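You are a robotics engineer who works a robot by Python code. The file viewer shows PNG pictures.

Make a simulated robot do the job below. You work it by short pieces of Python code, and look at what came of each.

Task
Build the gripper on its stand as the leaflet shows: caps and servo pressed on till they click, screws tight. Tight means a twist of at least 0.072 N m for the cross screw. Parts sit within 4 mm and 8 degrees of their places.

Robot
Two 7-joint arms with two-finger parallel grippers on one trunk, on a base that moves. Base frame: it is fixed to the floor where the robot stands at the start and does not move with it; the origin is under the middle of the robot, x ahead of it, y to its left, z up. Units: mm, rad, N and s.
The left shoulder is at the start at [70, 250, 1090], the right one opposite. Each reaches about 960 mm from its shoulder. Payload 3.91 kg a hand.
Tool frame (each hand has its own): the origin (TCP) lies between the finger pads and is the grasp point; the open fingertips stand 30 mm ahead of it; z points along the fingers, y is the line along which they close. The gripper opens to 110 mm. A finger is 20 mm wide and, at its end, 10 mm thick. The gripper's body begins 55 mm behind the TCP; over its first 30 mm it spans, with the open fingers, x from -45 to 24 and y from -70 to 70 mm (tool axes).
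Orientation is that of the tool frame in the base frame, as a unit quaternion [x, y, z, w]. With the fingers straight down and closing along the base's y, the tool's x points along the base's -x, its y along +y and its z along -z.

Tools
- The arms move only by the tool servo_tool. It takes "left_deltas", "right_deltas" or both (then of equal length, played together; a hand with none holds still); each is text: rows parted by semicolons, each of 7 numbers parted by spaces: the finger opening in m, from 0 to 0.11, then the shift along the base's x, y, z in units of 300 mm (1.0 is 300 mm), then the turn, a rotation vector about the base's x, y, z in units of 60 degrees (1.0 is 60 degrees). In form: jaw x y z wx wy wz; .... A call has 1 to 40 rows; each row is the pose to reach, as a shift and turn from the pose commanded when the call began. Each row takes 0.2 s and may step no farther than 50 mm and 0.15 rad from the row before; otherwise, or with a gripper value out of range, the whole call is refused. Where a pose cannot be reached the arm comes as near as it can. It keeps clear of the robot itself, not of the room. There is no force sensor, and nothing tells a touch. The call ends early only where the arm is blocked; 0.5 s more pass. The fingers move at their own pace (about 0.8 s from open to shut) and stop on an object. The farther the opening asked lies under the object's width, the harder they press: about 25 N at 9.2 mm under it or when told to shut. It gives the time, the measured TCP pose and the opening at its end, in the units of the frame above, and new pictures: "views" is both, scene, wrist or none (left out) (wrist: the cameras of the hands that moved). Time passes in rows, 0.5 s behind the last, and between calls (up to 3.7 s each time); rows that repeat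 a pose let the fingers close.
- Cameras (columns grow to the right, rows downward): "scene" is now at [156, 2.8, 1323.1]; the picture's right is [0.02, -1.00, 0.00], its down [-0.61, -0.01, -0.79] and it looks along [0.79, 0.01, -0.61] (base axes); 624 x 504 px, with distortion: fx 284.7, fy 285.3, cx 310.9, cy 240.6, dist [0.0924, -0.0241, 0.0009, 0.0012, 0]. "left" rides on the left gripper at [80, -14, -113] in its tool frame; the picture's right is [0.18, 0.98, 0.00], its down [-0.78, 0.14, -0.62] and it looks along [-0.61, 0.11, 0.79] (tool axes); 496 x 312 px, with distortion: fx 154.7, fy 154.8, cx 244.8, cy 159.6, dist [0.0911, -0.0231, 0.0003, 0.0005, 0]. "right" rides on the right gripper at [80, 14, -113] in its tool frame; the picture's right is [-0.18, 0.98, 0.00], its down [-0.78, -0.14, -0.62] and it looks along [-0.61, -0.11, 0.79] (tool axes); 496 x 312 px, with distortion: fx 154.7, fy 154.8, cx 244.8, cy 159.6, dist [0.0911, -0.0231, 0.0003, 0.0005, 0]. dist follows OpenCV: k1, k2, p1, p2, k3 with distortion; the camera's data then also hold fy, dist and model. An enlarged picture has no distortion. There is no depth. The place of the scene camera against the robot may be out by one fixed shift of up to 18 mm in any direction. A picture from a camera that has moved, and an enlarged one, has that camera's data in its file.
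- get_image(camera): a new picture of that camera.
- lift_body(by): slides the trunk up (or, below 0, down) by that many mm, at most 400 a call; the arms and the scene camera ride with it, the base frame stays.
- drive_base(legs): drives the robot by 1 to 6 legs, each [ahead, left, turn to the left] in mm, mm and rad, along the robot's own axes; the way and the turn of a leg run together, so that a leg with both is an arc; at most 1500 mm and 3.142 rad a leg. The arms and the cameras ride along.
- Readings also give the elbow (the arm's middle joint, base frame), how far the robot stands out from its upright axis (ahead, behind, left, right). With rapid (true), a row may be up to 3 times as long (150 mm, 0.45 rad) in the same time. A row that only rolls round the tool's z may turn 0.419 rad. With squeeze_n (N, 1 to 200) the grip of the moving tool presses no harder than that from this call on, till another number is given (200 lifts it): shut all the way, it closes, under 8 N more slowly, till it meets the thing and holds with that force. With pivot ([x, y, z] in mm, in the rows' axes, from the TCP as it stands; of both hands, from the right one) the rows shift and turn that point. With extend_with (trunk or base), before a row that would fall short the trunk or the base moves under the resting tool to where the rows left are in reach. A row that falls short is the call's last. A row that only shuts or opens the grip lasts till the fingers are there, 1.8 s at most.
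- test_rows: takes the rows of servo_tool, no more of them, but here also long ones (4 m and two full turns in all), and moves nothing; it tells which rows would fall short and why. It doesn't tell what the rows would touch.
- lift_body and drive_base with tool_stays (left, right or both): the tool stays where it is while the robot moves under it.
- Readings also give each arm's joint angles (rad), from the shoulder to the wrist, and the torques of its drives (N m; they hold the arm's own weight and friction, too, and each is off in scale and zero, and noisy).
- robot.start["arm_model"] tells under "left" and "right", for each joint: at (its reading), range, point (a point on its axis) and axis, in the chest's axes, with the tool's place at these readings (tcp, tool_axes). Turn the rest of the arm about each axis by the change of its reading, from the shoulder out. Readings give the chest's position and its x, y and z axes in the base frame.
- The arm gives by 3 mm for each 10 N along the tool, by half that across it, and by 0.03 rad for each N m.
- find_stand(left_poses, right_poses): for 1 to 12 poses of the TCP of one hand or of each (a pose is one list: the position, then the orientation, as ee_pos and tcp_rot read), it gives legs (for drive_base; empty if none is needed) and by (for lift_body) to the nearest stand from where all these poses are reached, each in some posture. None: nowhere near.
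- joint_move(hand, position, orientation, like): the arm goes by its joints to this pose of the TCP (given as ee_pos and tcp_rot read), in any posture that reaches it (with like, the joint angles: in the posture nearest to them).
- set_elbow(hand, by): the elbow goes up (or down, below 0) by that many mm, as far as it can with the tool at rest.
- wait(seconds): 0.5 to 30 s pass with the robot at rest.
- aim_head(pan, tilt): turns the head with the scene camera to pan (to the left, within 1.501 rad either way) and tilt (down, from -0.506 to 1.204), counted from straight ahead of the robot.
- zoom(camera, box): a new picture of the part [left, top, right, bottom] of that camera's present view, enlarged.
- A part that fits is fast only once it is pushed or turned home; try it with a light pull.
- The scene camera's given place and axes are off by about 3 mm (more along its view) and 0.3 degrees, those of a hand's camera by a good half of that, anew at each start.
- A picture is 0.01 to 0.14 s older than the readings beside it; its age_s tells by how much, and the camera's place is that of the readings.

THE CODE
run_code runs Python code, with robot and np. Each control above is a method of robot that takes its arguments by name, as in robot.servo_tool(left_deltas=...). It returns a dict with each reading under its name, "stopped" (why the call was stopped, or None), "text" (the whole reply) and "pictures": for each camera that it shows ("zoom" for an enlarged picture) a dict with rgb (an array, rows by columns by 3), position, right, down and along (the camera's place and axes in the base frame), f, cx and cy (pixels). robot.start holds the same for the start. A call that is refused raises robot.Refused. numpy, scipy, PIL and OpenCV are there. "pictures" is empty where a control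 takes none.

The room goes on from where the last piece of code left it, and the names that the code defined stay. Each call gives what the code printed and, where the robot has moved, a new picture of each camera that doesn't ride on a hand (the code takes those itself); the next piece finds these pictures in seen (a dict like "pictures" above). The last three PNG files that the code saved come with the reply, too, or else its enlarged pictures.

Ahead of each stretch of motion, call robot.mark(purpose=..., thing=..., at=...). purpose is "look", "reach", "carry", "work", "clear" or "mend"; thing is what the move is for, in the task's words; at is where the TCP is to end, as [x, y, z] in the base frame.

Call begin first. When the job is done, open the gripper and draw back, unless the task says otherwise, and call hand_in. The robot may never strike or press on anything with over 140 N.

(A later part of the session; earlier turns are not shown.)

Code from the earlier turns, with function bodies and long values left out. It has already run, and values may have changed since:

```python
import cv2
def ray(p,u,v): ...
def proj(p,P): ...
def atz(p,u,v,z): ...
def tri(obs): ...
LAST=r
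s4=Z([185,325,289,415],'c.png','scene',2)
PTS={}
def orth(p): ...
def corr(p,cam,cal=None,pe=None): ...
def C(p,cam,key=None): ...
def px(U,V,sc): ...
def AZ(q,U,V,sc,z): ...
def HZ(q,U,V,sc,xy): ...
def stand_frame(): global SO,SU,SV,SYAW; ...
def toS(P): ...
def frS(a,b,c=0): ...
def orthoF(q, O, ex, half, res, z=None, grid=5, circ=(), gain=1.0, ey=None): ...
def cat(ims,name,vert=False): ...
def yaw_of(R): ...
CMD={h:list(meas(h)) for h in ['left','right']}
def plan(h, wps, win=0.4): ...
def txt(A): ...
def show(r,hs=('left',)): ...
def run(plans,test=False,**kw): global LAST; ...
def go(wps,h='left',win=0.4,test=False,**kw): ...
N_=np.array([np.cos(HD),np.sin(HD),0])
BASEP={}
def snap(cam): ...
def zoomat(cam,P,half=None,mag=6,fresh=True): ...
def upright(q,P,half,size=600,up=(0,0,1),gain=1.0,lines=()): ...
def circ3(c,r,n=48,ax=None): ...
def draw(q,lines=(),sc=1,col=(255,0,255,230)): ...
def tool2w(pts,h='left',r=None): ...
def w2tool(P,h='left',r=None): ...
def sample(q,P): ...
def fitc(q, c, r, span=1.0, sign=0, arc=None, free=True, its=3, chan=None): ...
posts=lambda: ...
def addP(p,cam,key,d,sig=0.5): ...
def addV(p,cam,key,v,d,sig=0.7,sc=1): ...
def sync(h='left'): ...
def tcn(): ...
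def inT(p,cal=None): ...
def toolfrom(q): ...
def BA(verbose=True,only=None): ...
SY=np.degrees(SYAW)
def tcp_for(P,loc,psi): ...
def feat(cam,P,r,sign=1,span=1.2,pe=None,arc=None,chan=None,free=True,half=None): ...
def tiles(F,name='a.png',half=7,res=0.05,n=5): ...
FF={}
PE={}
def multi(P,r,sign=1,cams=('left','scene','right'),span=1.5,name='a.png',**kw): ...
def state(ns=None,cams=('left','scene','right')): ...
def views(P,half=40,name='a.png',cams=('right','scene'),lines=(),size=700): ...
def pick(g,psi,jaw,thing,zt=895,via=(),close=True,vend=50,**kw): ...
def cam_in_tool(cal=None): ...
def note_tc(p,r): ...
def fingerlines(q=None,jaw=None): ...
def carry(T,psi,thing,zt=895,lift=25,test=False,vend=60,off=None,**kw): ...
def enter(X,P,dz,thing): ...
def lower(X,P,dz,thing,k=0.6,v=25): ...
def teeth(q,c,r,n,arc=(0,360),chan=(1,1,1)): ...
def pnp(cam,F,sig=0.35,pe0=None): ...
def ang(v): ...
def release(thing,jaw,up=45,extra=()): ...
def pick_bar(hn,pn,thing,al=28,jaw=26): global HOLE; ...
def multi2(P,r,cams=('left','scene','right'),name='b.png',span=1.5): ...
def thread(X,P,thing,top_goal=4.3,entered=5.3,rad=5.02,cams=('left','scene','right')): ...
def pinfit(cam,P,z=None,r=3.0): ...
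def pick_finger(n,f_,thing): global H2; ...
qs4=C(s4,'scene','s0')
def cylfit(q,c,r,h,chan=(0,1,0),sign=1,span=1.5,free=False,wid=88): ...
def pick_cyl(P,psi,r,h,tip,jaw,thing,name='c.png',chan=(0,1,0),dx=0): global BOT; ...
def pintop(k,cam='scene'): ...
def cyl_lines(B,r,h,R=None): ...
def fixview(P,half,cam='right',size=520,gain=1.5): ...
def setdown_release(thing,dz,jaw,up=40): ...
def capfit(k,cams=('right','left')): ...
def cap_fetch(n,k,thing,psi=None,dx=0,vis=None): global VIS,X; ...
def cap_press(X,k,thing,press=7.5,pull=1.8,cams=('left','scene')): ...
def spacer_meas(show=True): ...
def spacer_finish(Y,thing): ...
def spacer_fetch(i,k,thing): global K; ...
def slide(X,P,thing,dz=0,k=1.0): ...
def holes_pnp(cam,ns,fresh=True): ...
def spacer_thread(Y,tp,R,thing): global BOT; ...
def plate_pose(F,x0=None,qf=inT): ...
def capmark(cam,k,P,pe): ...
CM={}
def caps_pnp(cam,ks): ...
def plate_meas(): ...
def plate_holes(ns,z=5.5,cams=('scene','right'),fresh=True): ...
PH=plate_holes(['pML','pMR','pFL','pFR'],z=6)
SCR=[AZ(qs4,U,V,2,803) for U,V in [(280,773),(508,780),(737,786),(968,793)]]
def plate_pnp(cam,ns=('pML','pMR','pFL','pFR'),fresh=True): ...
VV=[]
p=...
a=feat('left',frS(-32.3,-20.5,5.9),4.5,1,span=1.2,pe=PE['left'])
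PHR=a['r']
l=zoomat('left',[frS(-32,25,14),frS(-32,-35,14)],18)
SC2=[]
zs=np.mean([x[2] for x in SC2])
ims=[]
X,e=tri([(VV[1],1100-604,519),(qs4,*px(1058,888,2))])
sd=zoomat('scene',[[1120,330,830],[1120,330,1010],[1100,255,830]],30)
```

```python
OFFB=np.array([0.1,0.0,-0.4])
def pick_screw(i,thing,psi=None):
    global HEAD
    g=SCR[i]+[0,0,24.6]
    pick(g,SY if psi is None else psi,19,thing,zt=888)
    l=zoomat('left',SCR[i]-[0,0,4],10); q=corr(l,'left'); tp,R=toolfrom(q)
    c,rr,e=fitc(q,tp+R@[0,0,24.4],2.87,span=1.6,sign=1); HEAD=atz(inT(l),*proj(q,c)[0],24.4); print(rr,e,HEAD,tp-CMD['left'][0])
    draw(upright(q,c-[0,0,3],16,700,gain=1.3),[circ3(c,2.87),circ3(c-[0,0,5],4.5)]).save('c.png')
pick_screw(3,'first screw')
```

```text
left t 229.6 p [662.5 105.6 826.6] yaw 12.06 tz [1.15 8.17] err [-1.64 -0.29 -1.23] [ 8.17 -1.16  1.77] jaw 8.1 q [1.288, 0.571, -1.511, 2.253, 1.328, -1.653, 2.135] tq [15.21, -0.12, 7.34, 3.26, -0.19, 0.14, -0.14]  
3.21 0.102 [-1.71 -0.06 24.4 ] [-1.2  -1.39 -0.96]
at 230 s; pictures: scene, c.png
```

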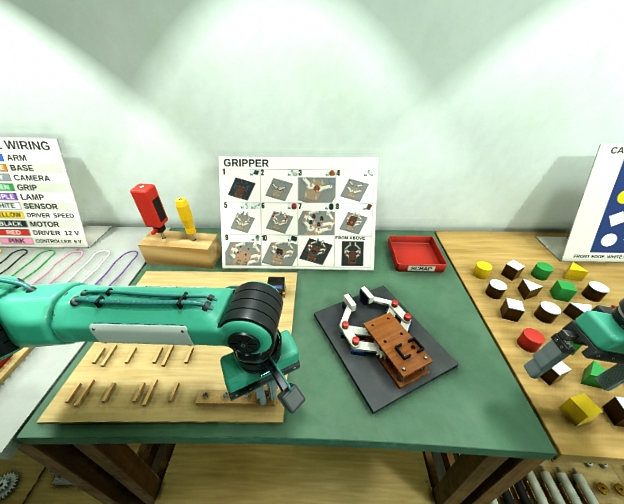

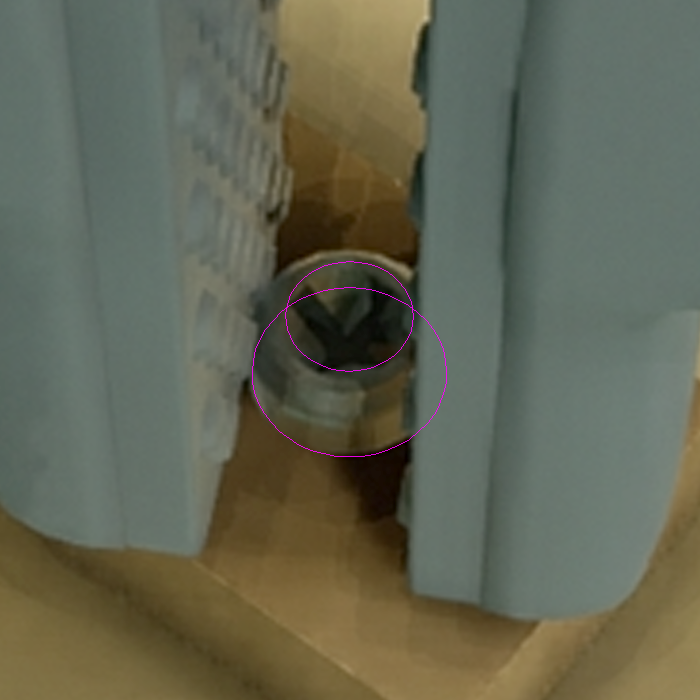

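```python
TIP=np.array([-1.6,0,41.0]); OFFS=np.array([0.1,-0.4,-0.5]); K='FR'
T=tcp_for(PTS[K]+[0,0,9.5],TIP,SY); r=carry(T,SY,'first screw',zt=892)
def pstate():
    plate_pnp('left',('pML','pMR','pFL','pFR','hole','Ln','Rn')); plate_pnp('scene',('pML','pMR','pFL','pFR','Ln','Lf')); plate_pnp('right',('pML','pMR','pFL','pFR'))
    tp,R=toolfrom(corr(BASEP['left'],'left',None,PE['left'])); print('tool',tp,'-cmd',tp-CMD['left'][0],'yaw %.2f'%yaw_of(R),R[:2,2]*1e3); return tp,R
tp,R=pstate(); X=tp+R@TIP; print(toS(X))
ln=[circ3(X,2),circ3(X+[0,0,11.7],2),circ3(PH['p'+K],2.93)]
views(X+[0,0,4],15,lines=ln,cams=('right','scene','left'),size=520)
```

```text
left t 232.4 p [ 739.7 -161.8  877.7] yaw 12.06 tz [-0.42  3.98] err [ 0.62 -1.24 -0.26] [3.98 0.42 1.77] jaw 8.1 q [1.436, -0.059, -1.464, 1.403, 1.417, -1.663, 1.918] tq [18.91, -1.05, 8.02, 2.95, -0.27, -0.16, -0.09]  
left ['pML', 'pMR', 'pFL', 'Ln', 'Rn'] pe [-0.63  0.61 -0.53  1.69 -0.72  2.53] res 0.63
scene ['pML', 'pMR', 'pFL', 'Ln', 'Lf'] pe [-0.07 -0.07 -0.03  0.49 -0.43 -0.1 ] res 0.16
right ['pML', 'pMR', 'pFL', 'pFR'] pe [ 0.46  0.19  0.14  2.14 -0.67 -0.84] res 0.38
tool [ 738.71 -161.9   877.97] -cmd [-0.37 -1.34  0.01] yaw 11.91 [-0.48  6.48]
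[ 39.45 -20.52  10.01]
at 232 s; pictures: scene, a.png
```

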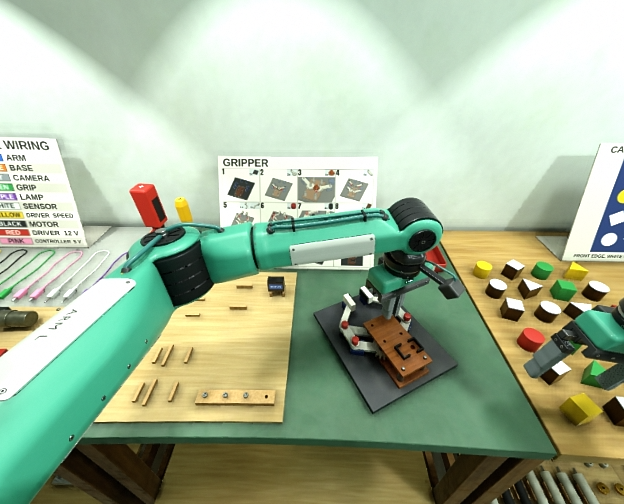

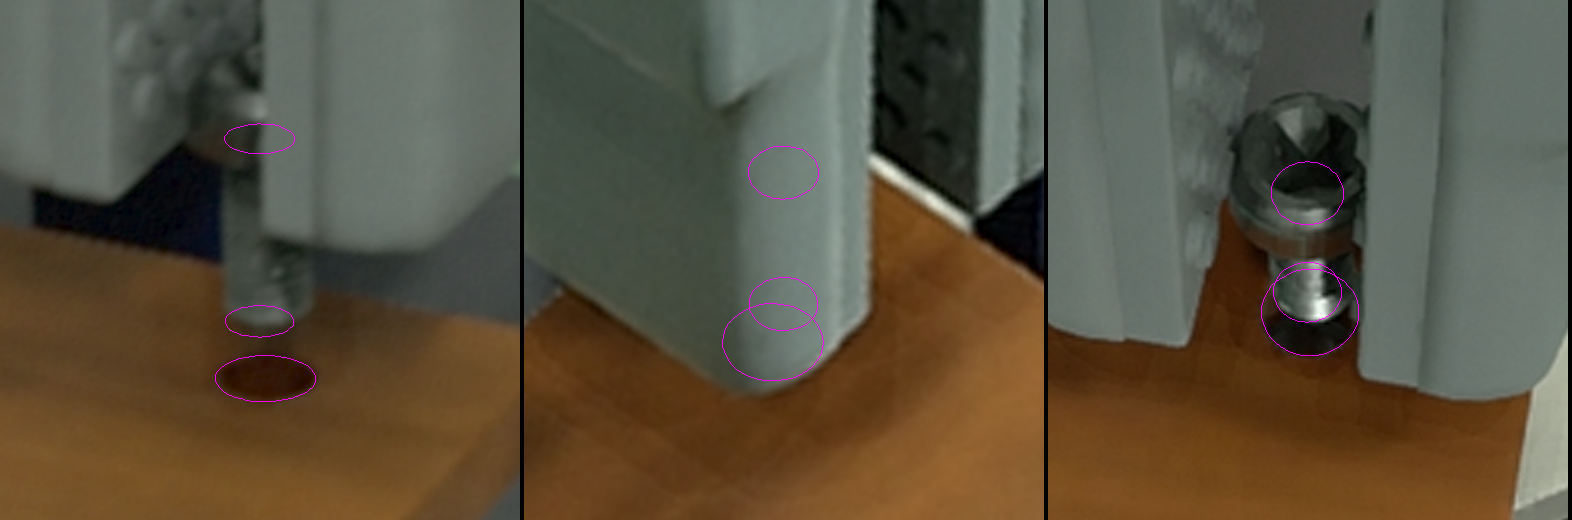

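```python
Y=frS(39.8,-20.87,10.5); TIP=R.T@(Y-tp); tgt=frS(40.2,-20.3,0)
r=enter(Y,tgt,-7.0,'first screw')
tp,R=pstate(); X=tp+R@TIP; print(toS(X))
ln=[circ3(X+[0,0,11.7],2.5),circ3(X+[0,0,11.7],4.5),circ3(PH['p'+K],2.93)]
views(PH['p'+K]+[0,0,4],15,lines=ln,cams=('right','left'),size=600)
```

```text
left t 233.6 p [ 738.6 -160.9  870.7] yaw 12.06 tz [-0.42  3.98] err [-0.75 -0.98 -0.26] [3.98 0.42 1.77] jaw 8.1 q [1.428, -0.056, -1.47, 1.405, 1.41, -1.656, 1.916] tq [18.39, -0.88, 8.98, 2.55, -0.27, -0.17, -0.03]  
left ['pML', 'pMR', 'pFL', 'Ln', 'Rn'] pe [ 1.38  0.5  -0.63  1.72 -0.02  4.44] res 0.43
scene ['pML', 'pMR', 'pFL', 'Ln', 'Lf'] pe [-0.07 -0.08  0.    0.58 -0.54 -0.03] res 0.16
right ['pML', 'pMR', 'pFL'] pe [ 0.37  0.14  0.11  1.51 -0.49 -1.03] res 0.36
tool [ 739.23 -161.24  871.39] -cmd [-0.13 -1.32  0.43] yaw 11.91 [-1.98  6.99]
[ 40.39 -20.3    3.92]
at 234 s; pictures: scene, a.png
```

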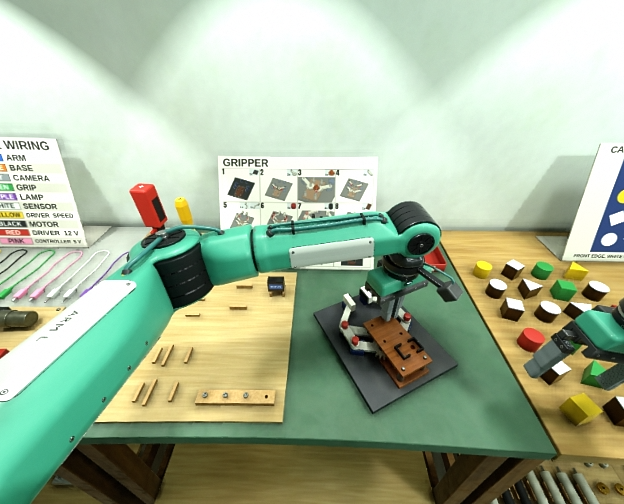

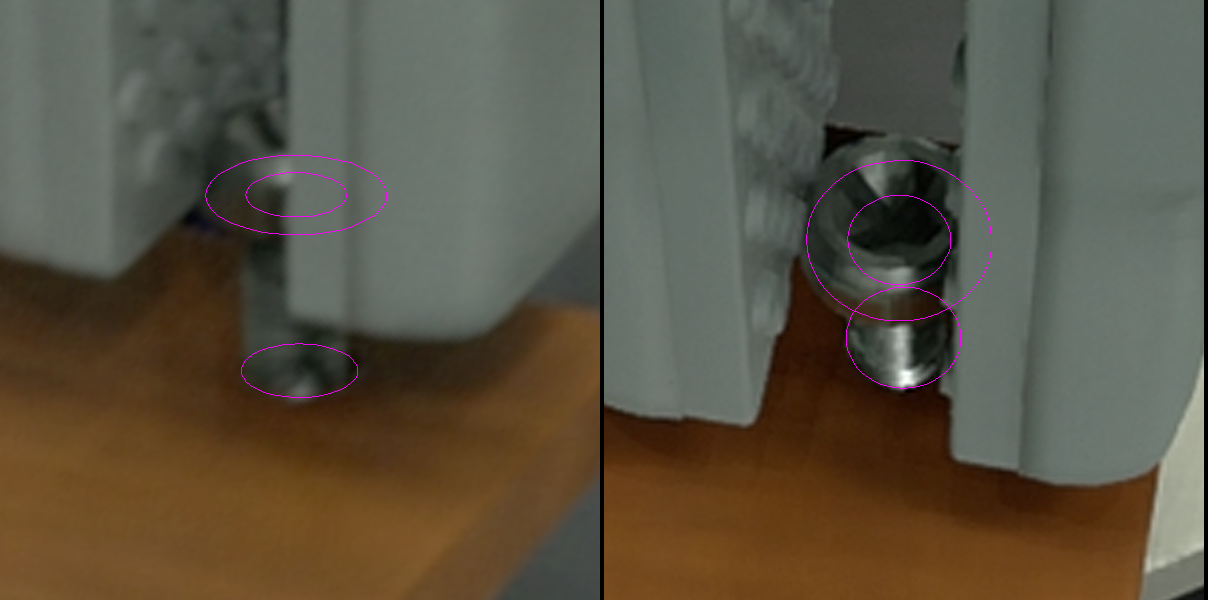

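```python
r=lower(X,frS(40.1,-20.0,0),-6.3,'first screw',v=10)
tp,R=pstate(); X=tp+R@TIP; print(toS(X))
ln=[circ3(X+[0,0,11.7],2.5),circ3(X+[0,0,11.7],4.5),circ3(PH['p'+K],2.93)]
views(PH['p'+K]+[0,0,4],15,lines=ln,cams=('right','left'),size=600)
```

```text
left t 234.9 p [ 739.3 -160.6  864. ] yaw 11.93 tz [1.78 2.2 ] err [ 0.15 -0.81 -0.66] [ 2.2  -1.78 -0.43] jaw 8.1 q [1.419, -0.052, -1.475, 1.407, 1.401, -1.648, 1.916] tq [17.99, -0.1, 7.73, 2.76, 0.18, -0.91, -0.1]  
left ['pML', 'pMR', 'pFL', 'Ln', 'Rn'] pe [-1.11  1.66  0.17  0.86 -0.56  1.75] res 0.44
scene ['pML', 'pMR', 'pFL', 'Ln', 'Lf'] pe [ 0.02 -0.06  0.05  0.65 -0.08  0.21] res 0.11
right ['pML', 'pMR', 'pFL'] pe [-0.34  0.44 -0.01  1.93 -2.   -0.16] res 0.42
tool [ 739.11 -161.14  865.21] -cmd [-0.04 -1.36  0.55] yaw 11.84 [-0.2   4.02]
[ 40.34 -20.31  -2.26]
at 235 s; pictures: scene, a.png
```

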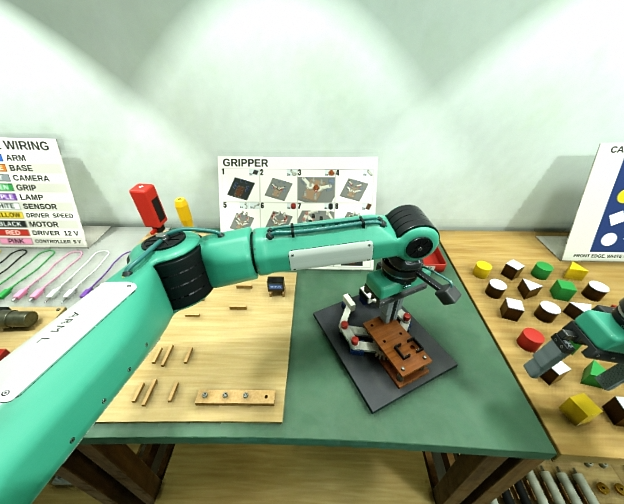

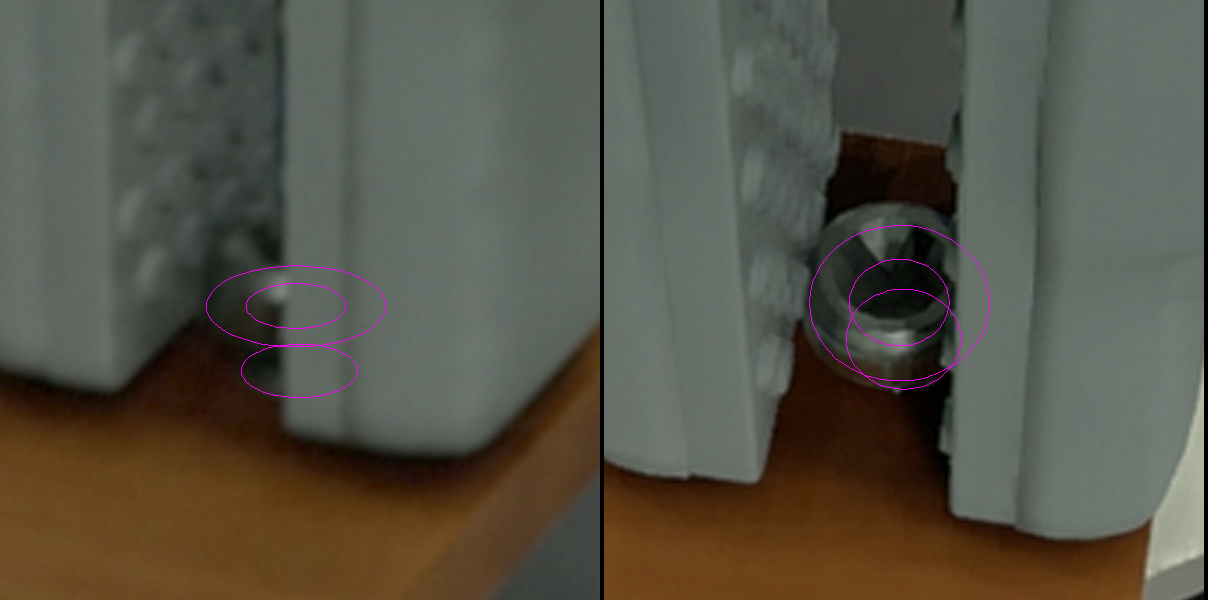

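```python
release('first screw',17,up=30)
caps_pnp('scene',['Ln','Lf']); caps_pnp('right',['Ln','Lf'])
PH.update(plate_holes(['pML','pMR','pFL'],z=5.9,fresh=False))
tp,R=pstate()
views(PH['p'+K]+[0,0,4],15,cams=('right','left','scene'),size=520,lines=[circ3(PTS[K]+[0,0,14.4],2.87),circ3(PTS[K]+[0,0,5.9],2.5)])
```

```text
left t 236.7 p [ 739.4 -159.9  895. ] yaw 11.93 tz [-0.42  3.98] err [ 0.25 -0.11  0.34] [ 3.98  0.42 -0.43] jaw 17.1 q [1.457, -0.054, -1.45, 1.41, 1.436, -1.679, 1.922] tq [18.84, -0.16, 7.85, 2.67, -0.1, -0.44, -0.12]  
scene ['Ln', 'Lf'] [-0.04 -0.11  0.15  0.5  -0.15 -0.04] 0.08
right ['Ln', 'Lf'] [-0.23 -0.07  0.34  0.   -1.15 -0.49] 0.03
pML [ 0.05 19.51  5.9 ] [0.09, 0.09] [(np.float64(2.93), 0.025), (np.float64(2.78), 0.058)]
pMR [  0.23 -20.45   6.03] [0.11, 0.11] [(np.float64(2.94), 0.021), (np.float64(2.8), 0.063)]
pFL [39.96 19.57  6.08] [0.01, 0.01] [(np.float64(2.92), 0.03), (np.float64(2.82), 0.065)]
left ['pML', 'pMR', 'pFL', 'Ln', 'Rn'] pe [ 0.95  1.29 -1.54  0.6  -1.06  2.35] res 0.38
scene ['pML', 'pMR', 'pFL', 'Ln', 'Lf'] pe [-0.02 -0.06  0.08  0.7   0.05  0.73] res 0.17
right ['pML', 'pMR', 'pFL'] pe [-0.08  0.23  0.42  0.05 -1.23 -1.43] res 0.22
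tool [ 738.98 -160.39  895.61] -cmd [-0.16 -0.6   0.95] yaw 11.87 [-1.03  5.08]
at 237 s; pictures: scene, a.png
```

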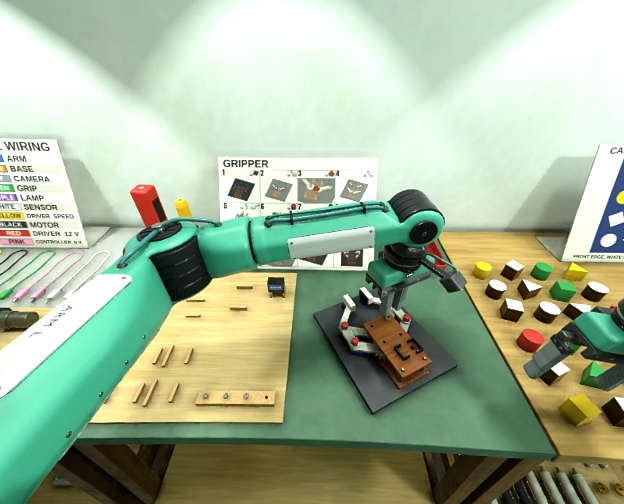

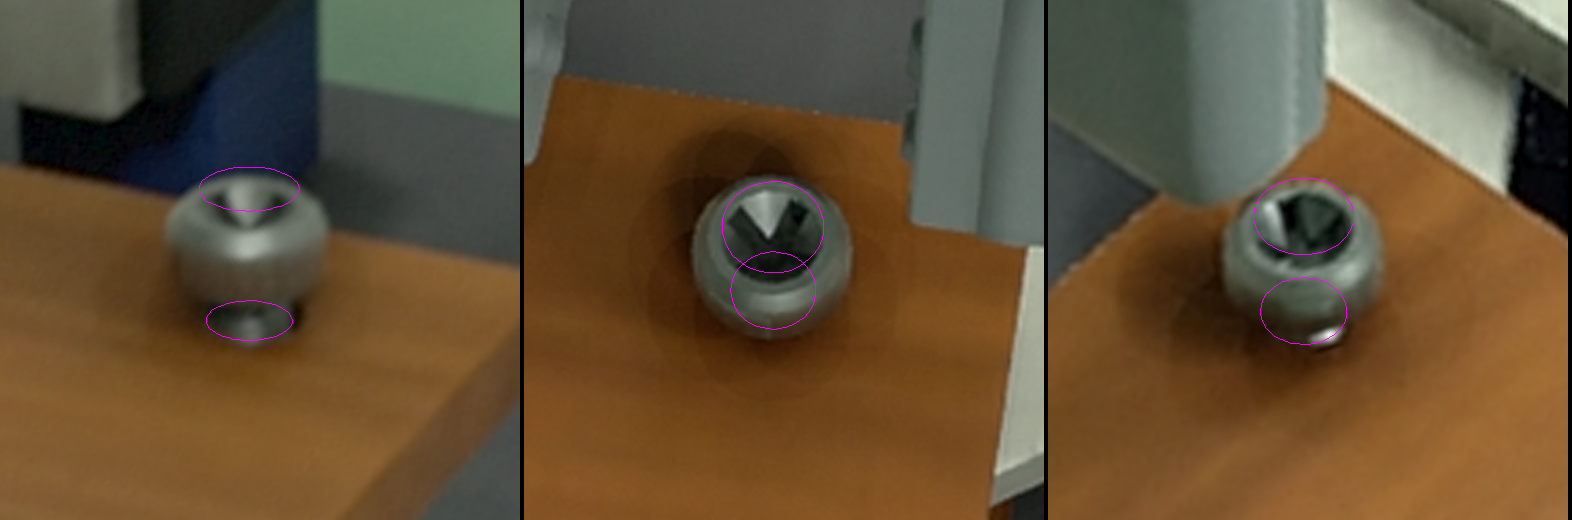

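```python
def edges1d(v,y0,y1,xc,w,sc):
    # shank centre in an upright view: symmetric pair of vertical edges about w px apart
    S=cv2.GaussianBlur(v['rgb'].astype(np.float32)[y0:y1].mean(0,keepdims=True),(0,0),2)[0]; G=np.linalg.norm(np.gradient(S,axis=0),axis=1)
    best=max((G[int(c-w/2+.5)]*G[int(c+w/2+.5)],c) for c in np.arange(xc-1.8*sc,xc+1.8*sc,0.5)); return best[1]
def screw_fetch(i,k,thing):
    global K,TIP
    K=k; pick_screw(i,thing)
    if not 7<LAST['left_gripper_width']<9.5: raise Exception('grip?')
    TIP=np.array([HEAD[0]-0.2,-0.3,40.6])
    T=tcp_for(PH['p'+K]+[0,0,3.6],TIP,SY); carry(T,SY,thing,zt=896)
    tp,R=pstate(); X=tp+R@TIP; print(toS(X),toS(PH['p'+K]))
    ln=[circ3(X+[0,0,0.8],2.55),circ3(X+[0,0,11.5],4.5),circ3(PH['p'+K],2.93)]
    views(X+[0,0,3],12,lines=ln,cams=('right','left'),size=720)
    return X,tp,R
OFFB=np.array([-0.5,-0.5,-0.4]); OFFS=np.array([-0.1,-0.9,0.2])
X,tp,R=screw_fetch(2,'FL','second screw')
```

```text
left t 240.9 p [674.7 140.7 825.8] yaw 11.93 tz [-0.21  1.99] err [ 0.45 -0.32 -2.03] [ 1.99  0.21 -0.43] jaw 8.1 q [1.288, 0.686, -1.508, 2.295, 1.33, -1.628, 2.063] tq [14.51, 0.84, 6.89, 3.31, -0.11, -0.26, -0.14]  
3.16 0.145 [-1.05  0.15 24.4 ] [-0.92 -0.38 -1.87]
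left t 243.8 p [ 731.8 -119.7  875.8] yaw 11.93 tz [-2.2   1.78] err [ 0.54  1.35 -1.24] [ 1.78  2.2  -0.43] jaw 8.1 q [1.436, 0.045, -1.473, 1.56, 1.433, -1.66, 1.97] tq [18.58, -0.43, 8.31, 2.47, -0.33, -0.12, 0.01]  
left ['pML', 'pMR', 'Ln', 'Rn'] pe [ 1.04 -0.83 -0.31  1.31 -2.89  0.71] res 0.56
scene ['pML', 'pMR', 'Ln', 'Lf'] pe [-0.05  0.    0.05  0.67 -0.11  0.15] res 0.25
right ['pML', 'pMR'] pe [-0.41  0.04  0.15 -0.22 -0.98 -0.62] res 0.1
tool [ 731.38 -120.63  877.32] -cmd [0.12 0.42 0.28] yaw 11.78 [-2.49  1.76]
[40.36 20.9   9.76] [39.96 19.57  6.08]
at 244 s; pictures: scene, c.png, a.png
```

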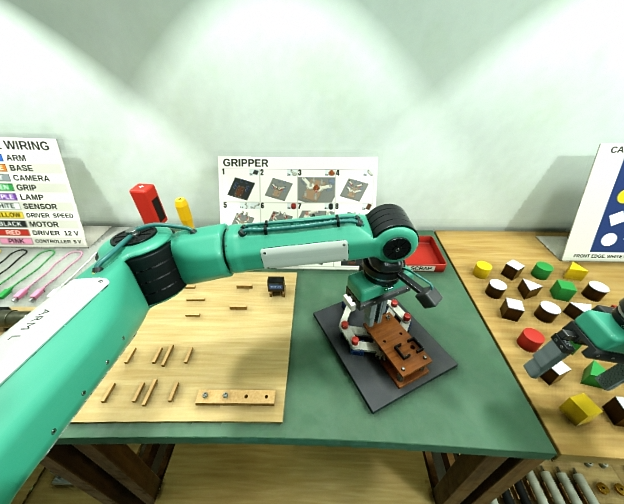

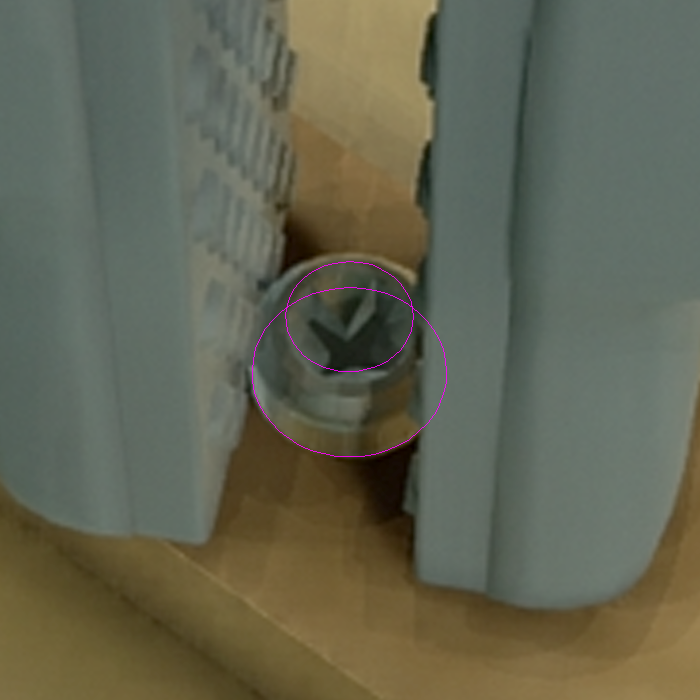

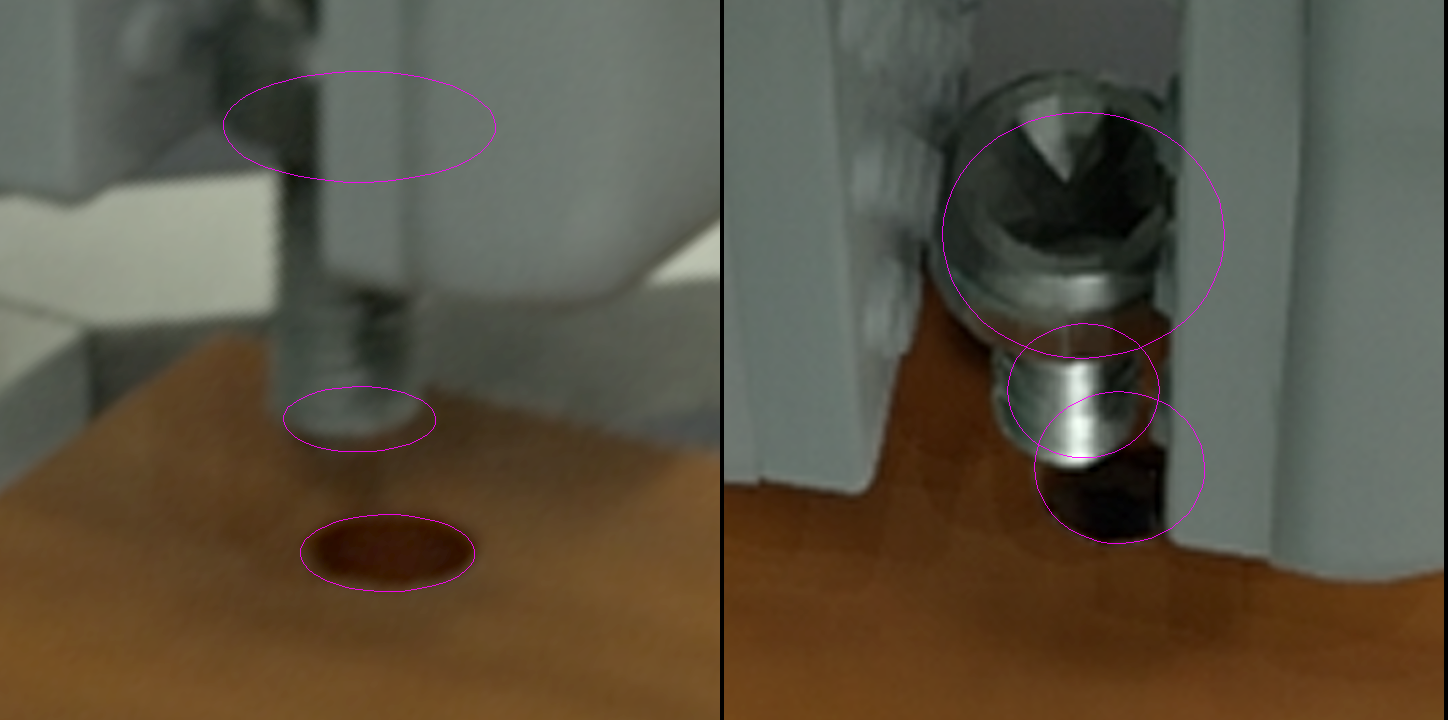

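```python
def screw_insert(Y,tp,R,thing):
    global TIP
    TIP=R.T@(Y-tp); tgt=(PH['p'+K]*0.6+PTS[K]*0.4); d=tgt-Y; z0=toS(Y)[2]; dz=-2.3-z0
    robot.mark(purpose='carry',thing=thing,at=(CMD['left'][0]+[d[0],d[1],dz]).tolist())
    go([dict(d=[d[0],d[1],-1.5],v=7),dict(d=[0,0,4.0-z0+1.5],v=10)],win=0.2)
    tp,R=pstate(); X=tp+R@TIP; print('in plate',toS(X))
    if toS(X)[2]>5.3:
        views(PH['p'+K]+[0,0,3],12,cams=('right','left'),size=720,lines=[circ3(PH['p'+K],2.93)]); return False
    d=(tgt-X)*0.5; d[2]=-2.3-toS(X)[2]
    go([dict(d=d,v=14)],win=0.2)
    tp,R=pstate(); X=tp+R@TIP; print('in post',toS(X))
    release(thing,17,up=30)
    tp,R=pstate(); views(PH['p'+K]+[0,0,4],15,name='b.png',cams=('right','left'),size=520,lines=[circ3(PTS[K]+[0,0,13.3],2.87)]); return True
ok=screw_insert(frS(39.66,21.3,10.9),tp,R,'second screw'); print(ok)
```

```text
left t 245.0 p [ 732.6 -121.1  869. ] yaw 11.93 tz [-0.21  1.99] err [ 0.73  1.4  -1.14] [ 1.99  0.21 -0.43] jaw 8.1 q [1.426, 0.042, -1.48, 1.552, 1.422, -1.653, 1.967] tq [18.88, -0.87, 8.4, 2.64, -0.3, -0.14, -0.05]  
left ['pML', 'pMR', 'Ln'] pe [-0.91 -0.27 -0.41 -0.01 -0.81 -0.2 ] res 0.11
scene ['pML', 'pMR', 'Ln', 'Lf'] pe [-0.06 -0.01  0.04  0.74 -0.02  0.21] res 0.25
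right ['pML', 'pMR'] pe [-0.24 -0.03  0.28 -0.3  -1.15 -0.7 ] res 0.06
tool [ 731.88 -122.5   870.04] -cmd [ 0.01 -0.   -0.1 ] yaw 11.88 [-0.21  3.15]
in plate [39.86 19.4   3.62]
left t 245.9 p [ 732.6 -120.8  864.8] yaw 11.93 tz [-0.21  1.99] err [0.72 1.52 0.58] [ 1.99  0.21 -0.43] jaw 8.1 q [1.419, 0.042, -1.485, 1.552, 1.415, -1.648, 1.967] tq [18.48, -1.41, 8.04, 2.83, -0.43, 0.23, -0.12]  
left ['pML', 'pMR', 'Ln', 'Rn'] pe [ 0.96  0.12 -0.63  0.83 -1.55  1.06] res 0.51
scene ['pML', 'pMR', 'Ln', 'Lf'] pe [-0.07  0.03  0.09  0.66 -0.11  0.22] res 0.24
right ['pML', 'pMR'] pe [ 0.19  0.14  0.19 -0.99 -0.45 -0.66] res 0.14
tool [ 731.73 -121.67  864.54] -cmd [-0.15  0.64  0.32] yaw 11.79 [-1.46  1.86]
in post [39.83 20.2  -1.88]
left t 247.7 p [ 732.5 -122.5  893.2] yaw 12.05 tz [-0.63  5.96] err [ 0.62 -0.18 -1.02] [5.96 0.62 1.56] jaw 16.6 q [1.454, 0.033, -1.449, 1.548, 1.45, -1.689, 1.97] tq [18.45, -0.3, 8.26, 2.27, -0.02, -0.28, -0.12]  
left ['pML', 'pMR', 'hole', 'Ln'] pe [-0.61 -0.09 -0.42 -0.11 -3.42  1.86] res 0.26
scene ['pML', 'pMR', 'Ln', 'Lf'] pe [-0.07  0.03  0.08  0.67  0.01  0.28] res 0.25
right ['pML', 'pMR'] pe [ 0.12  0.22  0.09 -1.15 -0.32 -0.88] res 0.13
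tool [ 731.6  -123.77  894.14] -cmd [-0.28 -1.46 -0.08] yaw 11.86 [-1.18  7.84]
True
at 248 s; pictures: scene, b.png
```

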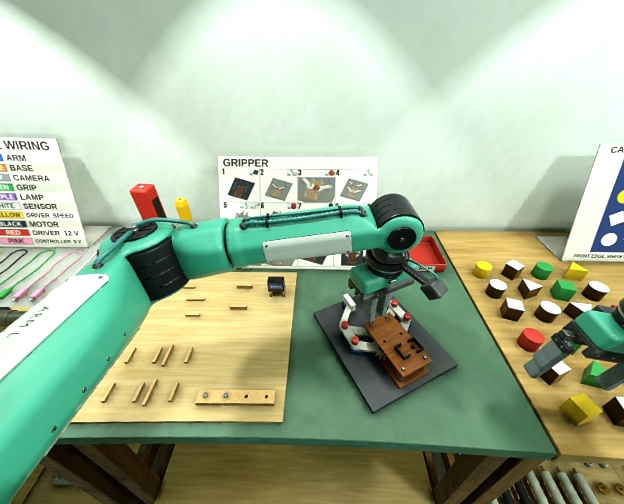

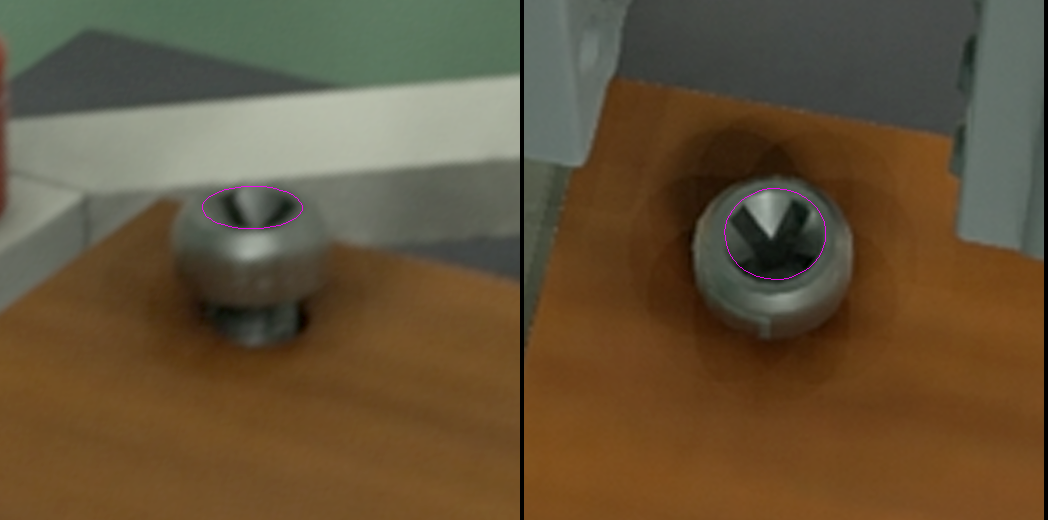

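```python
MK=dict(left=['pML','pMR','hole','Ln'],scene=['pML','pMR','Ln','Lf'],right=['pML','pMR','Ln','Lf'])
def pstate():
    for c in MK: plate_pnp(c,MK[c])
    tp,R=toolfrom(corr(BASEP['left'],'left',None,PE['left'])); print('tool',tp,'-cmd',tp-CMD['left'][0],'yaw %.2f'%yaw_of(R),R[:2,2]*1e3); return tp,R
OFFB=np.array([-0.7,-0.5,-1.0]); OFFS=np.array([0,-0.3,0.1])
X,tp,R=screw_fetch(1,'MR','third screw')
```

```text
left t 252.0 p [684.8 175.5 827. ] yaw 12.05 tz [-0.63  5.96] err [ 0.84 -0.13 -1.43] [5.96 0.62 1.56] jaw 7.9 q [1.295, 0.796, -1.503, 2.328, 1.342, -1.613, 1.99] tq [13.65, 1.56, 6.69, 3.27, -0.19, -0.24, -0.06]  
3.14 0.12 [-0.71 -0.15 24.4 ] [ 0.66  1.49 -0.73]
left t 255.1 p [ 701.  -169.1  875.4] yaw 12.05 tz [-0.63  5.96] err [ 0.08 -0.14 -1.69] [5.96 0.62 1.56] jaw 7.9 q [1.445, -0.089, -1.485, 1.461, 1.435, -1.656, 2.007] tq [17.95, -0.61, 8.52, 2.23, -0.25, -0.1, -0.04]  
left ['pML', 'hole', 'Ln'] pe [-0.24  0.11 -0.62 -0.64 -1.31  1.74] res 0.11
scene ['pML', 'Ln', 'Lf'] pe [-0.05 -0.02  0.08  0.63  0.1   0.99] res 0.09
right ['pML', 'Ln', 'Lf'] pe [ 0.01  0.05 -0.04 -0.15 -0.62  0.43] res 0.07
tool [ 701.06 -169.39  876.34] -cmd [ 0.14 -0.43 -0.74] yaw 11.89 [-1.26  8.6 ]
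[  0.37 -20.26   8.78] [  0.23 -20.45   6.03]
at 255 s; pictures: scene, c.png, a.png
```

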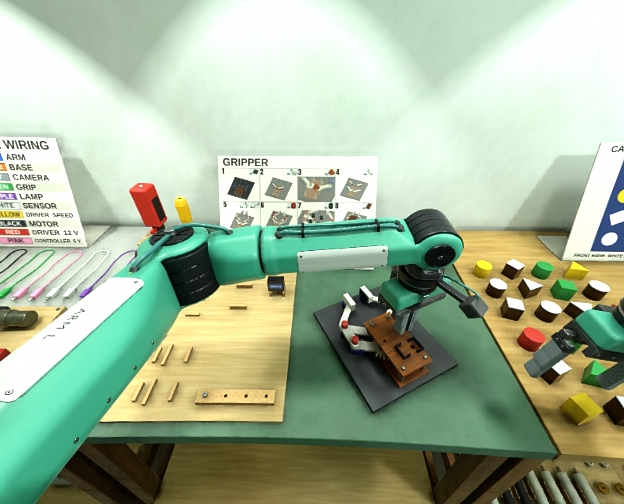

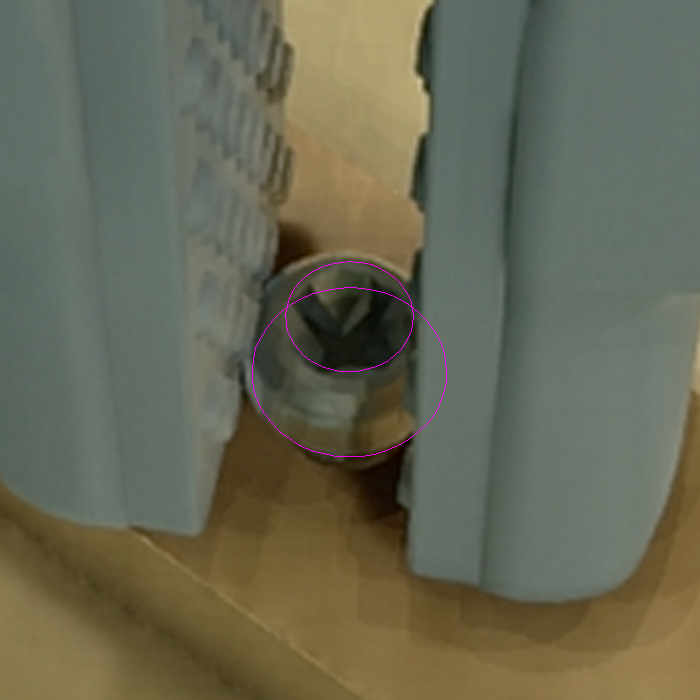

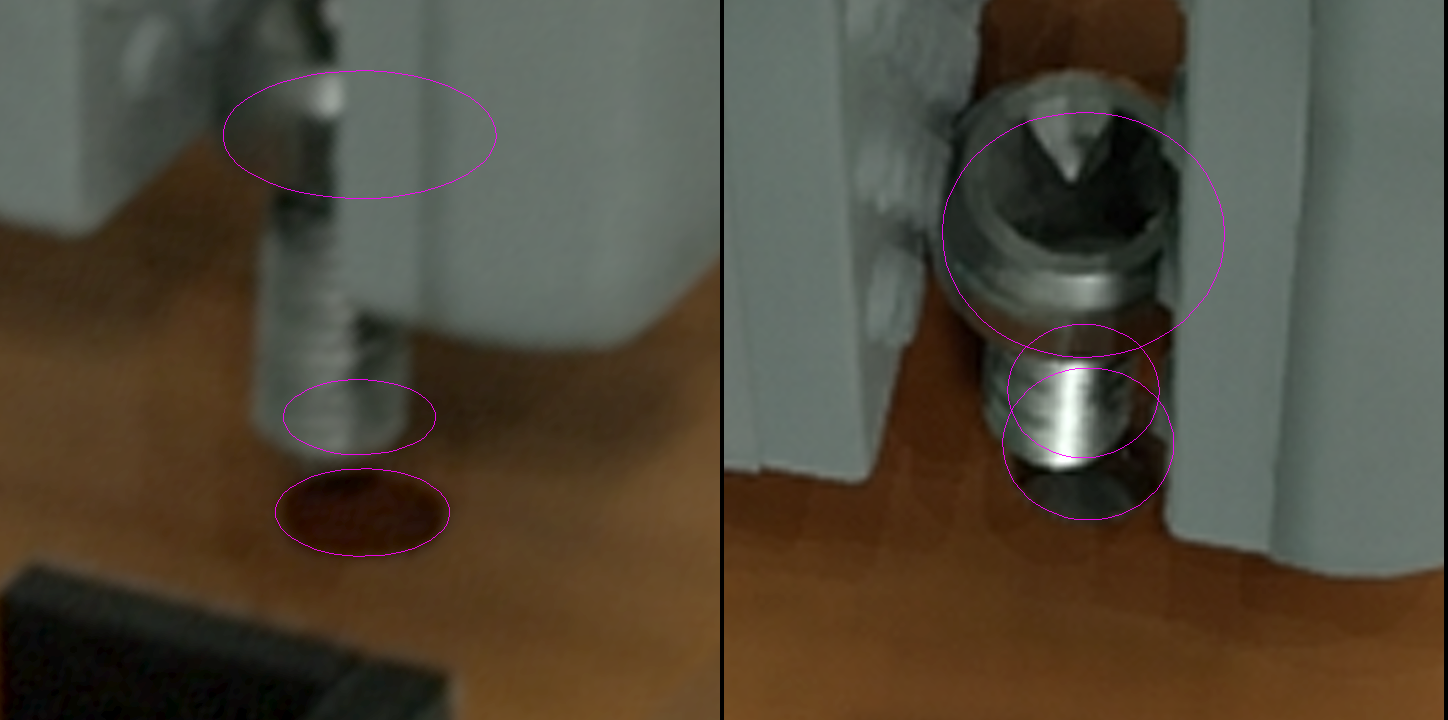

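```python
ok=screw_insert(frS(-0.08,-19.39,8.8),tp,R,'third screw'); print(ok)
if ok:
    OFFB=np.array([-0.3,0,-1.0]); OFFS=np.array([0,-0.2,-0.3])
    MK=dict(left=['pML','hole','Ln','Rn'],scene=['pML','Ln','Lf'],right=['pML','Ln','Lf'])
    X,tp,R=screw_fetch(0,'ML','fourth screw')
```

```text
left t 256.1 p [ 701.6 -170.   870.8] yaw 12.05 tz [-0.63  5.96] err [ 0.25 -0.19 -1.49] [5.96 0.62 1.56] jaw 7.9 q [1.438, -0.091, -1.489, 1.456, 1.428, -1.651, 2.004] tq [18.01, -1.31, 8.14, 3.33, -0.28, -0.04, -0.03]  
left ['pML', 'hole', 'Ln'] pe [ 1.03  0.58 -0.35 -0.99 -0.17  2.01] res 0.17
scene ['pML', 'Ln', 'Lf'] pe [-0.05 -0.03  0.06  0.67  0.09  1.02] res 0.1
right ['pML', 'Ln', 'Lf'] pe [ 0.09  0.07 -0.09 -0.24 -0.88  0.54] res 0.1
tool [ 701.6  -170.04  872.14] -cmd [ 0.25 -0.24 -0.15] yaw 11.88 [-1.12  8.48]
in plate [  0.32 -20.15   4.59]
left t 257.2 p [ 701.6 -168.9  864.1] yaw 12.05 tz [1.15 8.16] err [ 0.31  1.   -1.29] [ 8.16 -1.16  1.56] jaw 7.9 q [1.429, -0.091, -1.497, 1.456, 1.419, -1.644, 2.004] tq [18.39, -2.56, 8.28, 2.69, -0.33, 0.52, -0.11]  
left ['pML', 'hole', 'Ln'] pe [ 0.02  0.64 -0.8  -1.83 -1.35  2.81] res 0.21
scene ['pML', 'Ln', 'Lf'] pe [-0.11  0.01  0.16  0.79  0.06  1.57] res 0.13
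right ['pML', 'Ln', 'Lf'] pe [ 0.28 -0.2  -0.09 -0.7  -0.94  0.68] res 0.17
tool [ 701.27 -169.32  864.8 ] -cmd [-0.02  0.59 -0.6 ] yaw 11.87 [-0.34  9.07]
in post [  0.18 -19.35  -2.74]
left t 259.8 p [ 701.5 -170.8  893.5] yaw 12.05 tz [-4.19  1.57] err [ 0.21 -0.9  -1.89] [1.57 4.18 1.56] jaw 16.8 q [1.461, -0.091, -1.456, 1.459, 1.449, -1.681, 2.007] tq [18.09, -1.16, 8.81, 2.21, -0.08, -0.32, -0.12]  
left ['pML', 'hole', 'Ln'] pe [ 0.07  0.31  0.76 -0.28 -0.8   0.13] res 0.1
scene ['pML', 'Ln', 'Lf'] pe [-0.13  0.02  0.22  0.8  -0.02  1.62] res 0.13
right ['pML', 'Ln', 'Lf'] pe [ 0.49 -0.23 -0.17 -0.69 -1.36  0.84] res 0.19
tool [ 701.36 -170.05  895.03] -cmd [ 0.07 -0.15 -0.37] yaw 11.82 [-1.67  1.31]
True
left t 264.1 p [693.2 209.2 827.9] yaw 11.82 tz [-2.4   3.77] err [ 0.14 -0.53 -0.53] [ 3.77  2.41 -2.42] jaw 8.1 q [1.279, 0.908, -1.485, 2.354, 1.344, -1.597, 1.904] tq [12.7, 1.04, 6.09, 3.53, -0.1, 0.01, -0.12]  
3.17 0.106 [-0.75 -0.   24.4 ] [-1.64 -0.18 -0.34]
left t 267.4 p [ 694.  -129.   875.7] yaw 11.82 tz [-2.4   3.77] err [ 1.59  1.01 -1.66] [ 3.77  2.41 -2.42] jaw 8.1 q [1.438, 0.003, -1.489, 1.606, 1.442, -1.656, 2.061] tq [18.55, -0.83, 8.5, 2.17, -0.05, -0.29, -0.11]  
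left ['hole', 'Ln', 'Rn'] pe [ 0.05  0.01 -0.03  0.89 -3.18  2.18] res 0.3
scene ['Ln', 'Lf'] pe [-0.13 -0.09  0.05  0.54 -0.48  0.27] res 0.05
right ['Ln'] pe [-0.02  0.11  0.05 -0.25 -0.16  0.24] res 0.01
tool [ 693.65 -130.55  876.64] -cmd [ 1.24 -0.55 -0.72] yaw 11.72 [-3.45  4.87]
[ 1.09 19.14  9.07] [ 0.05 19.51  5.9 ]
at 267 s; pictures: scene, b.png, c.png, a.png
```

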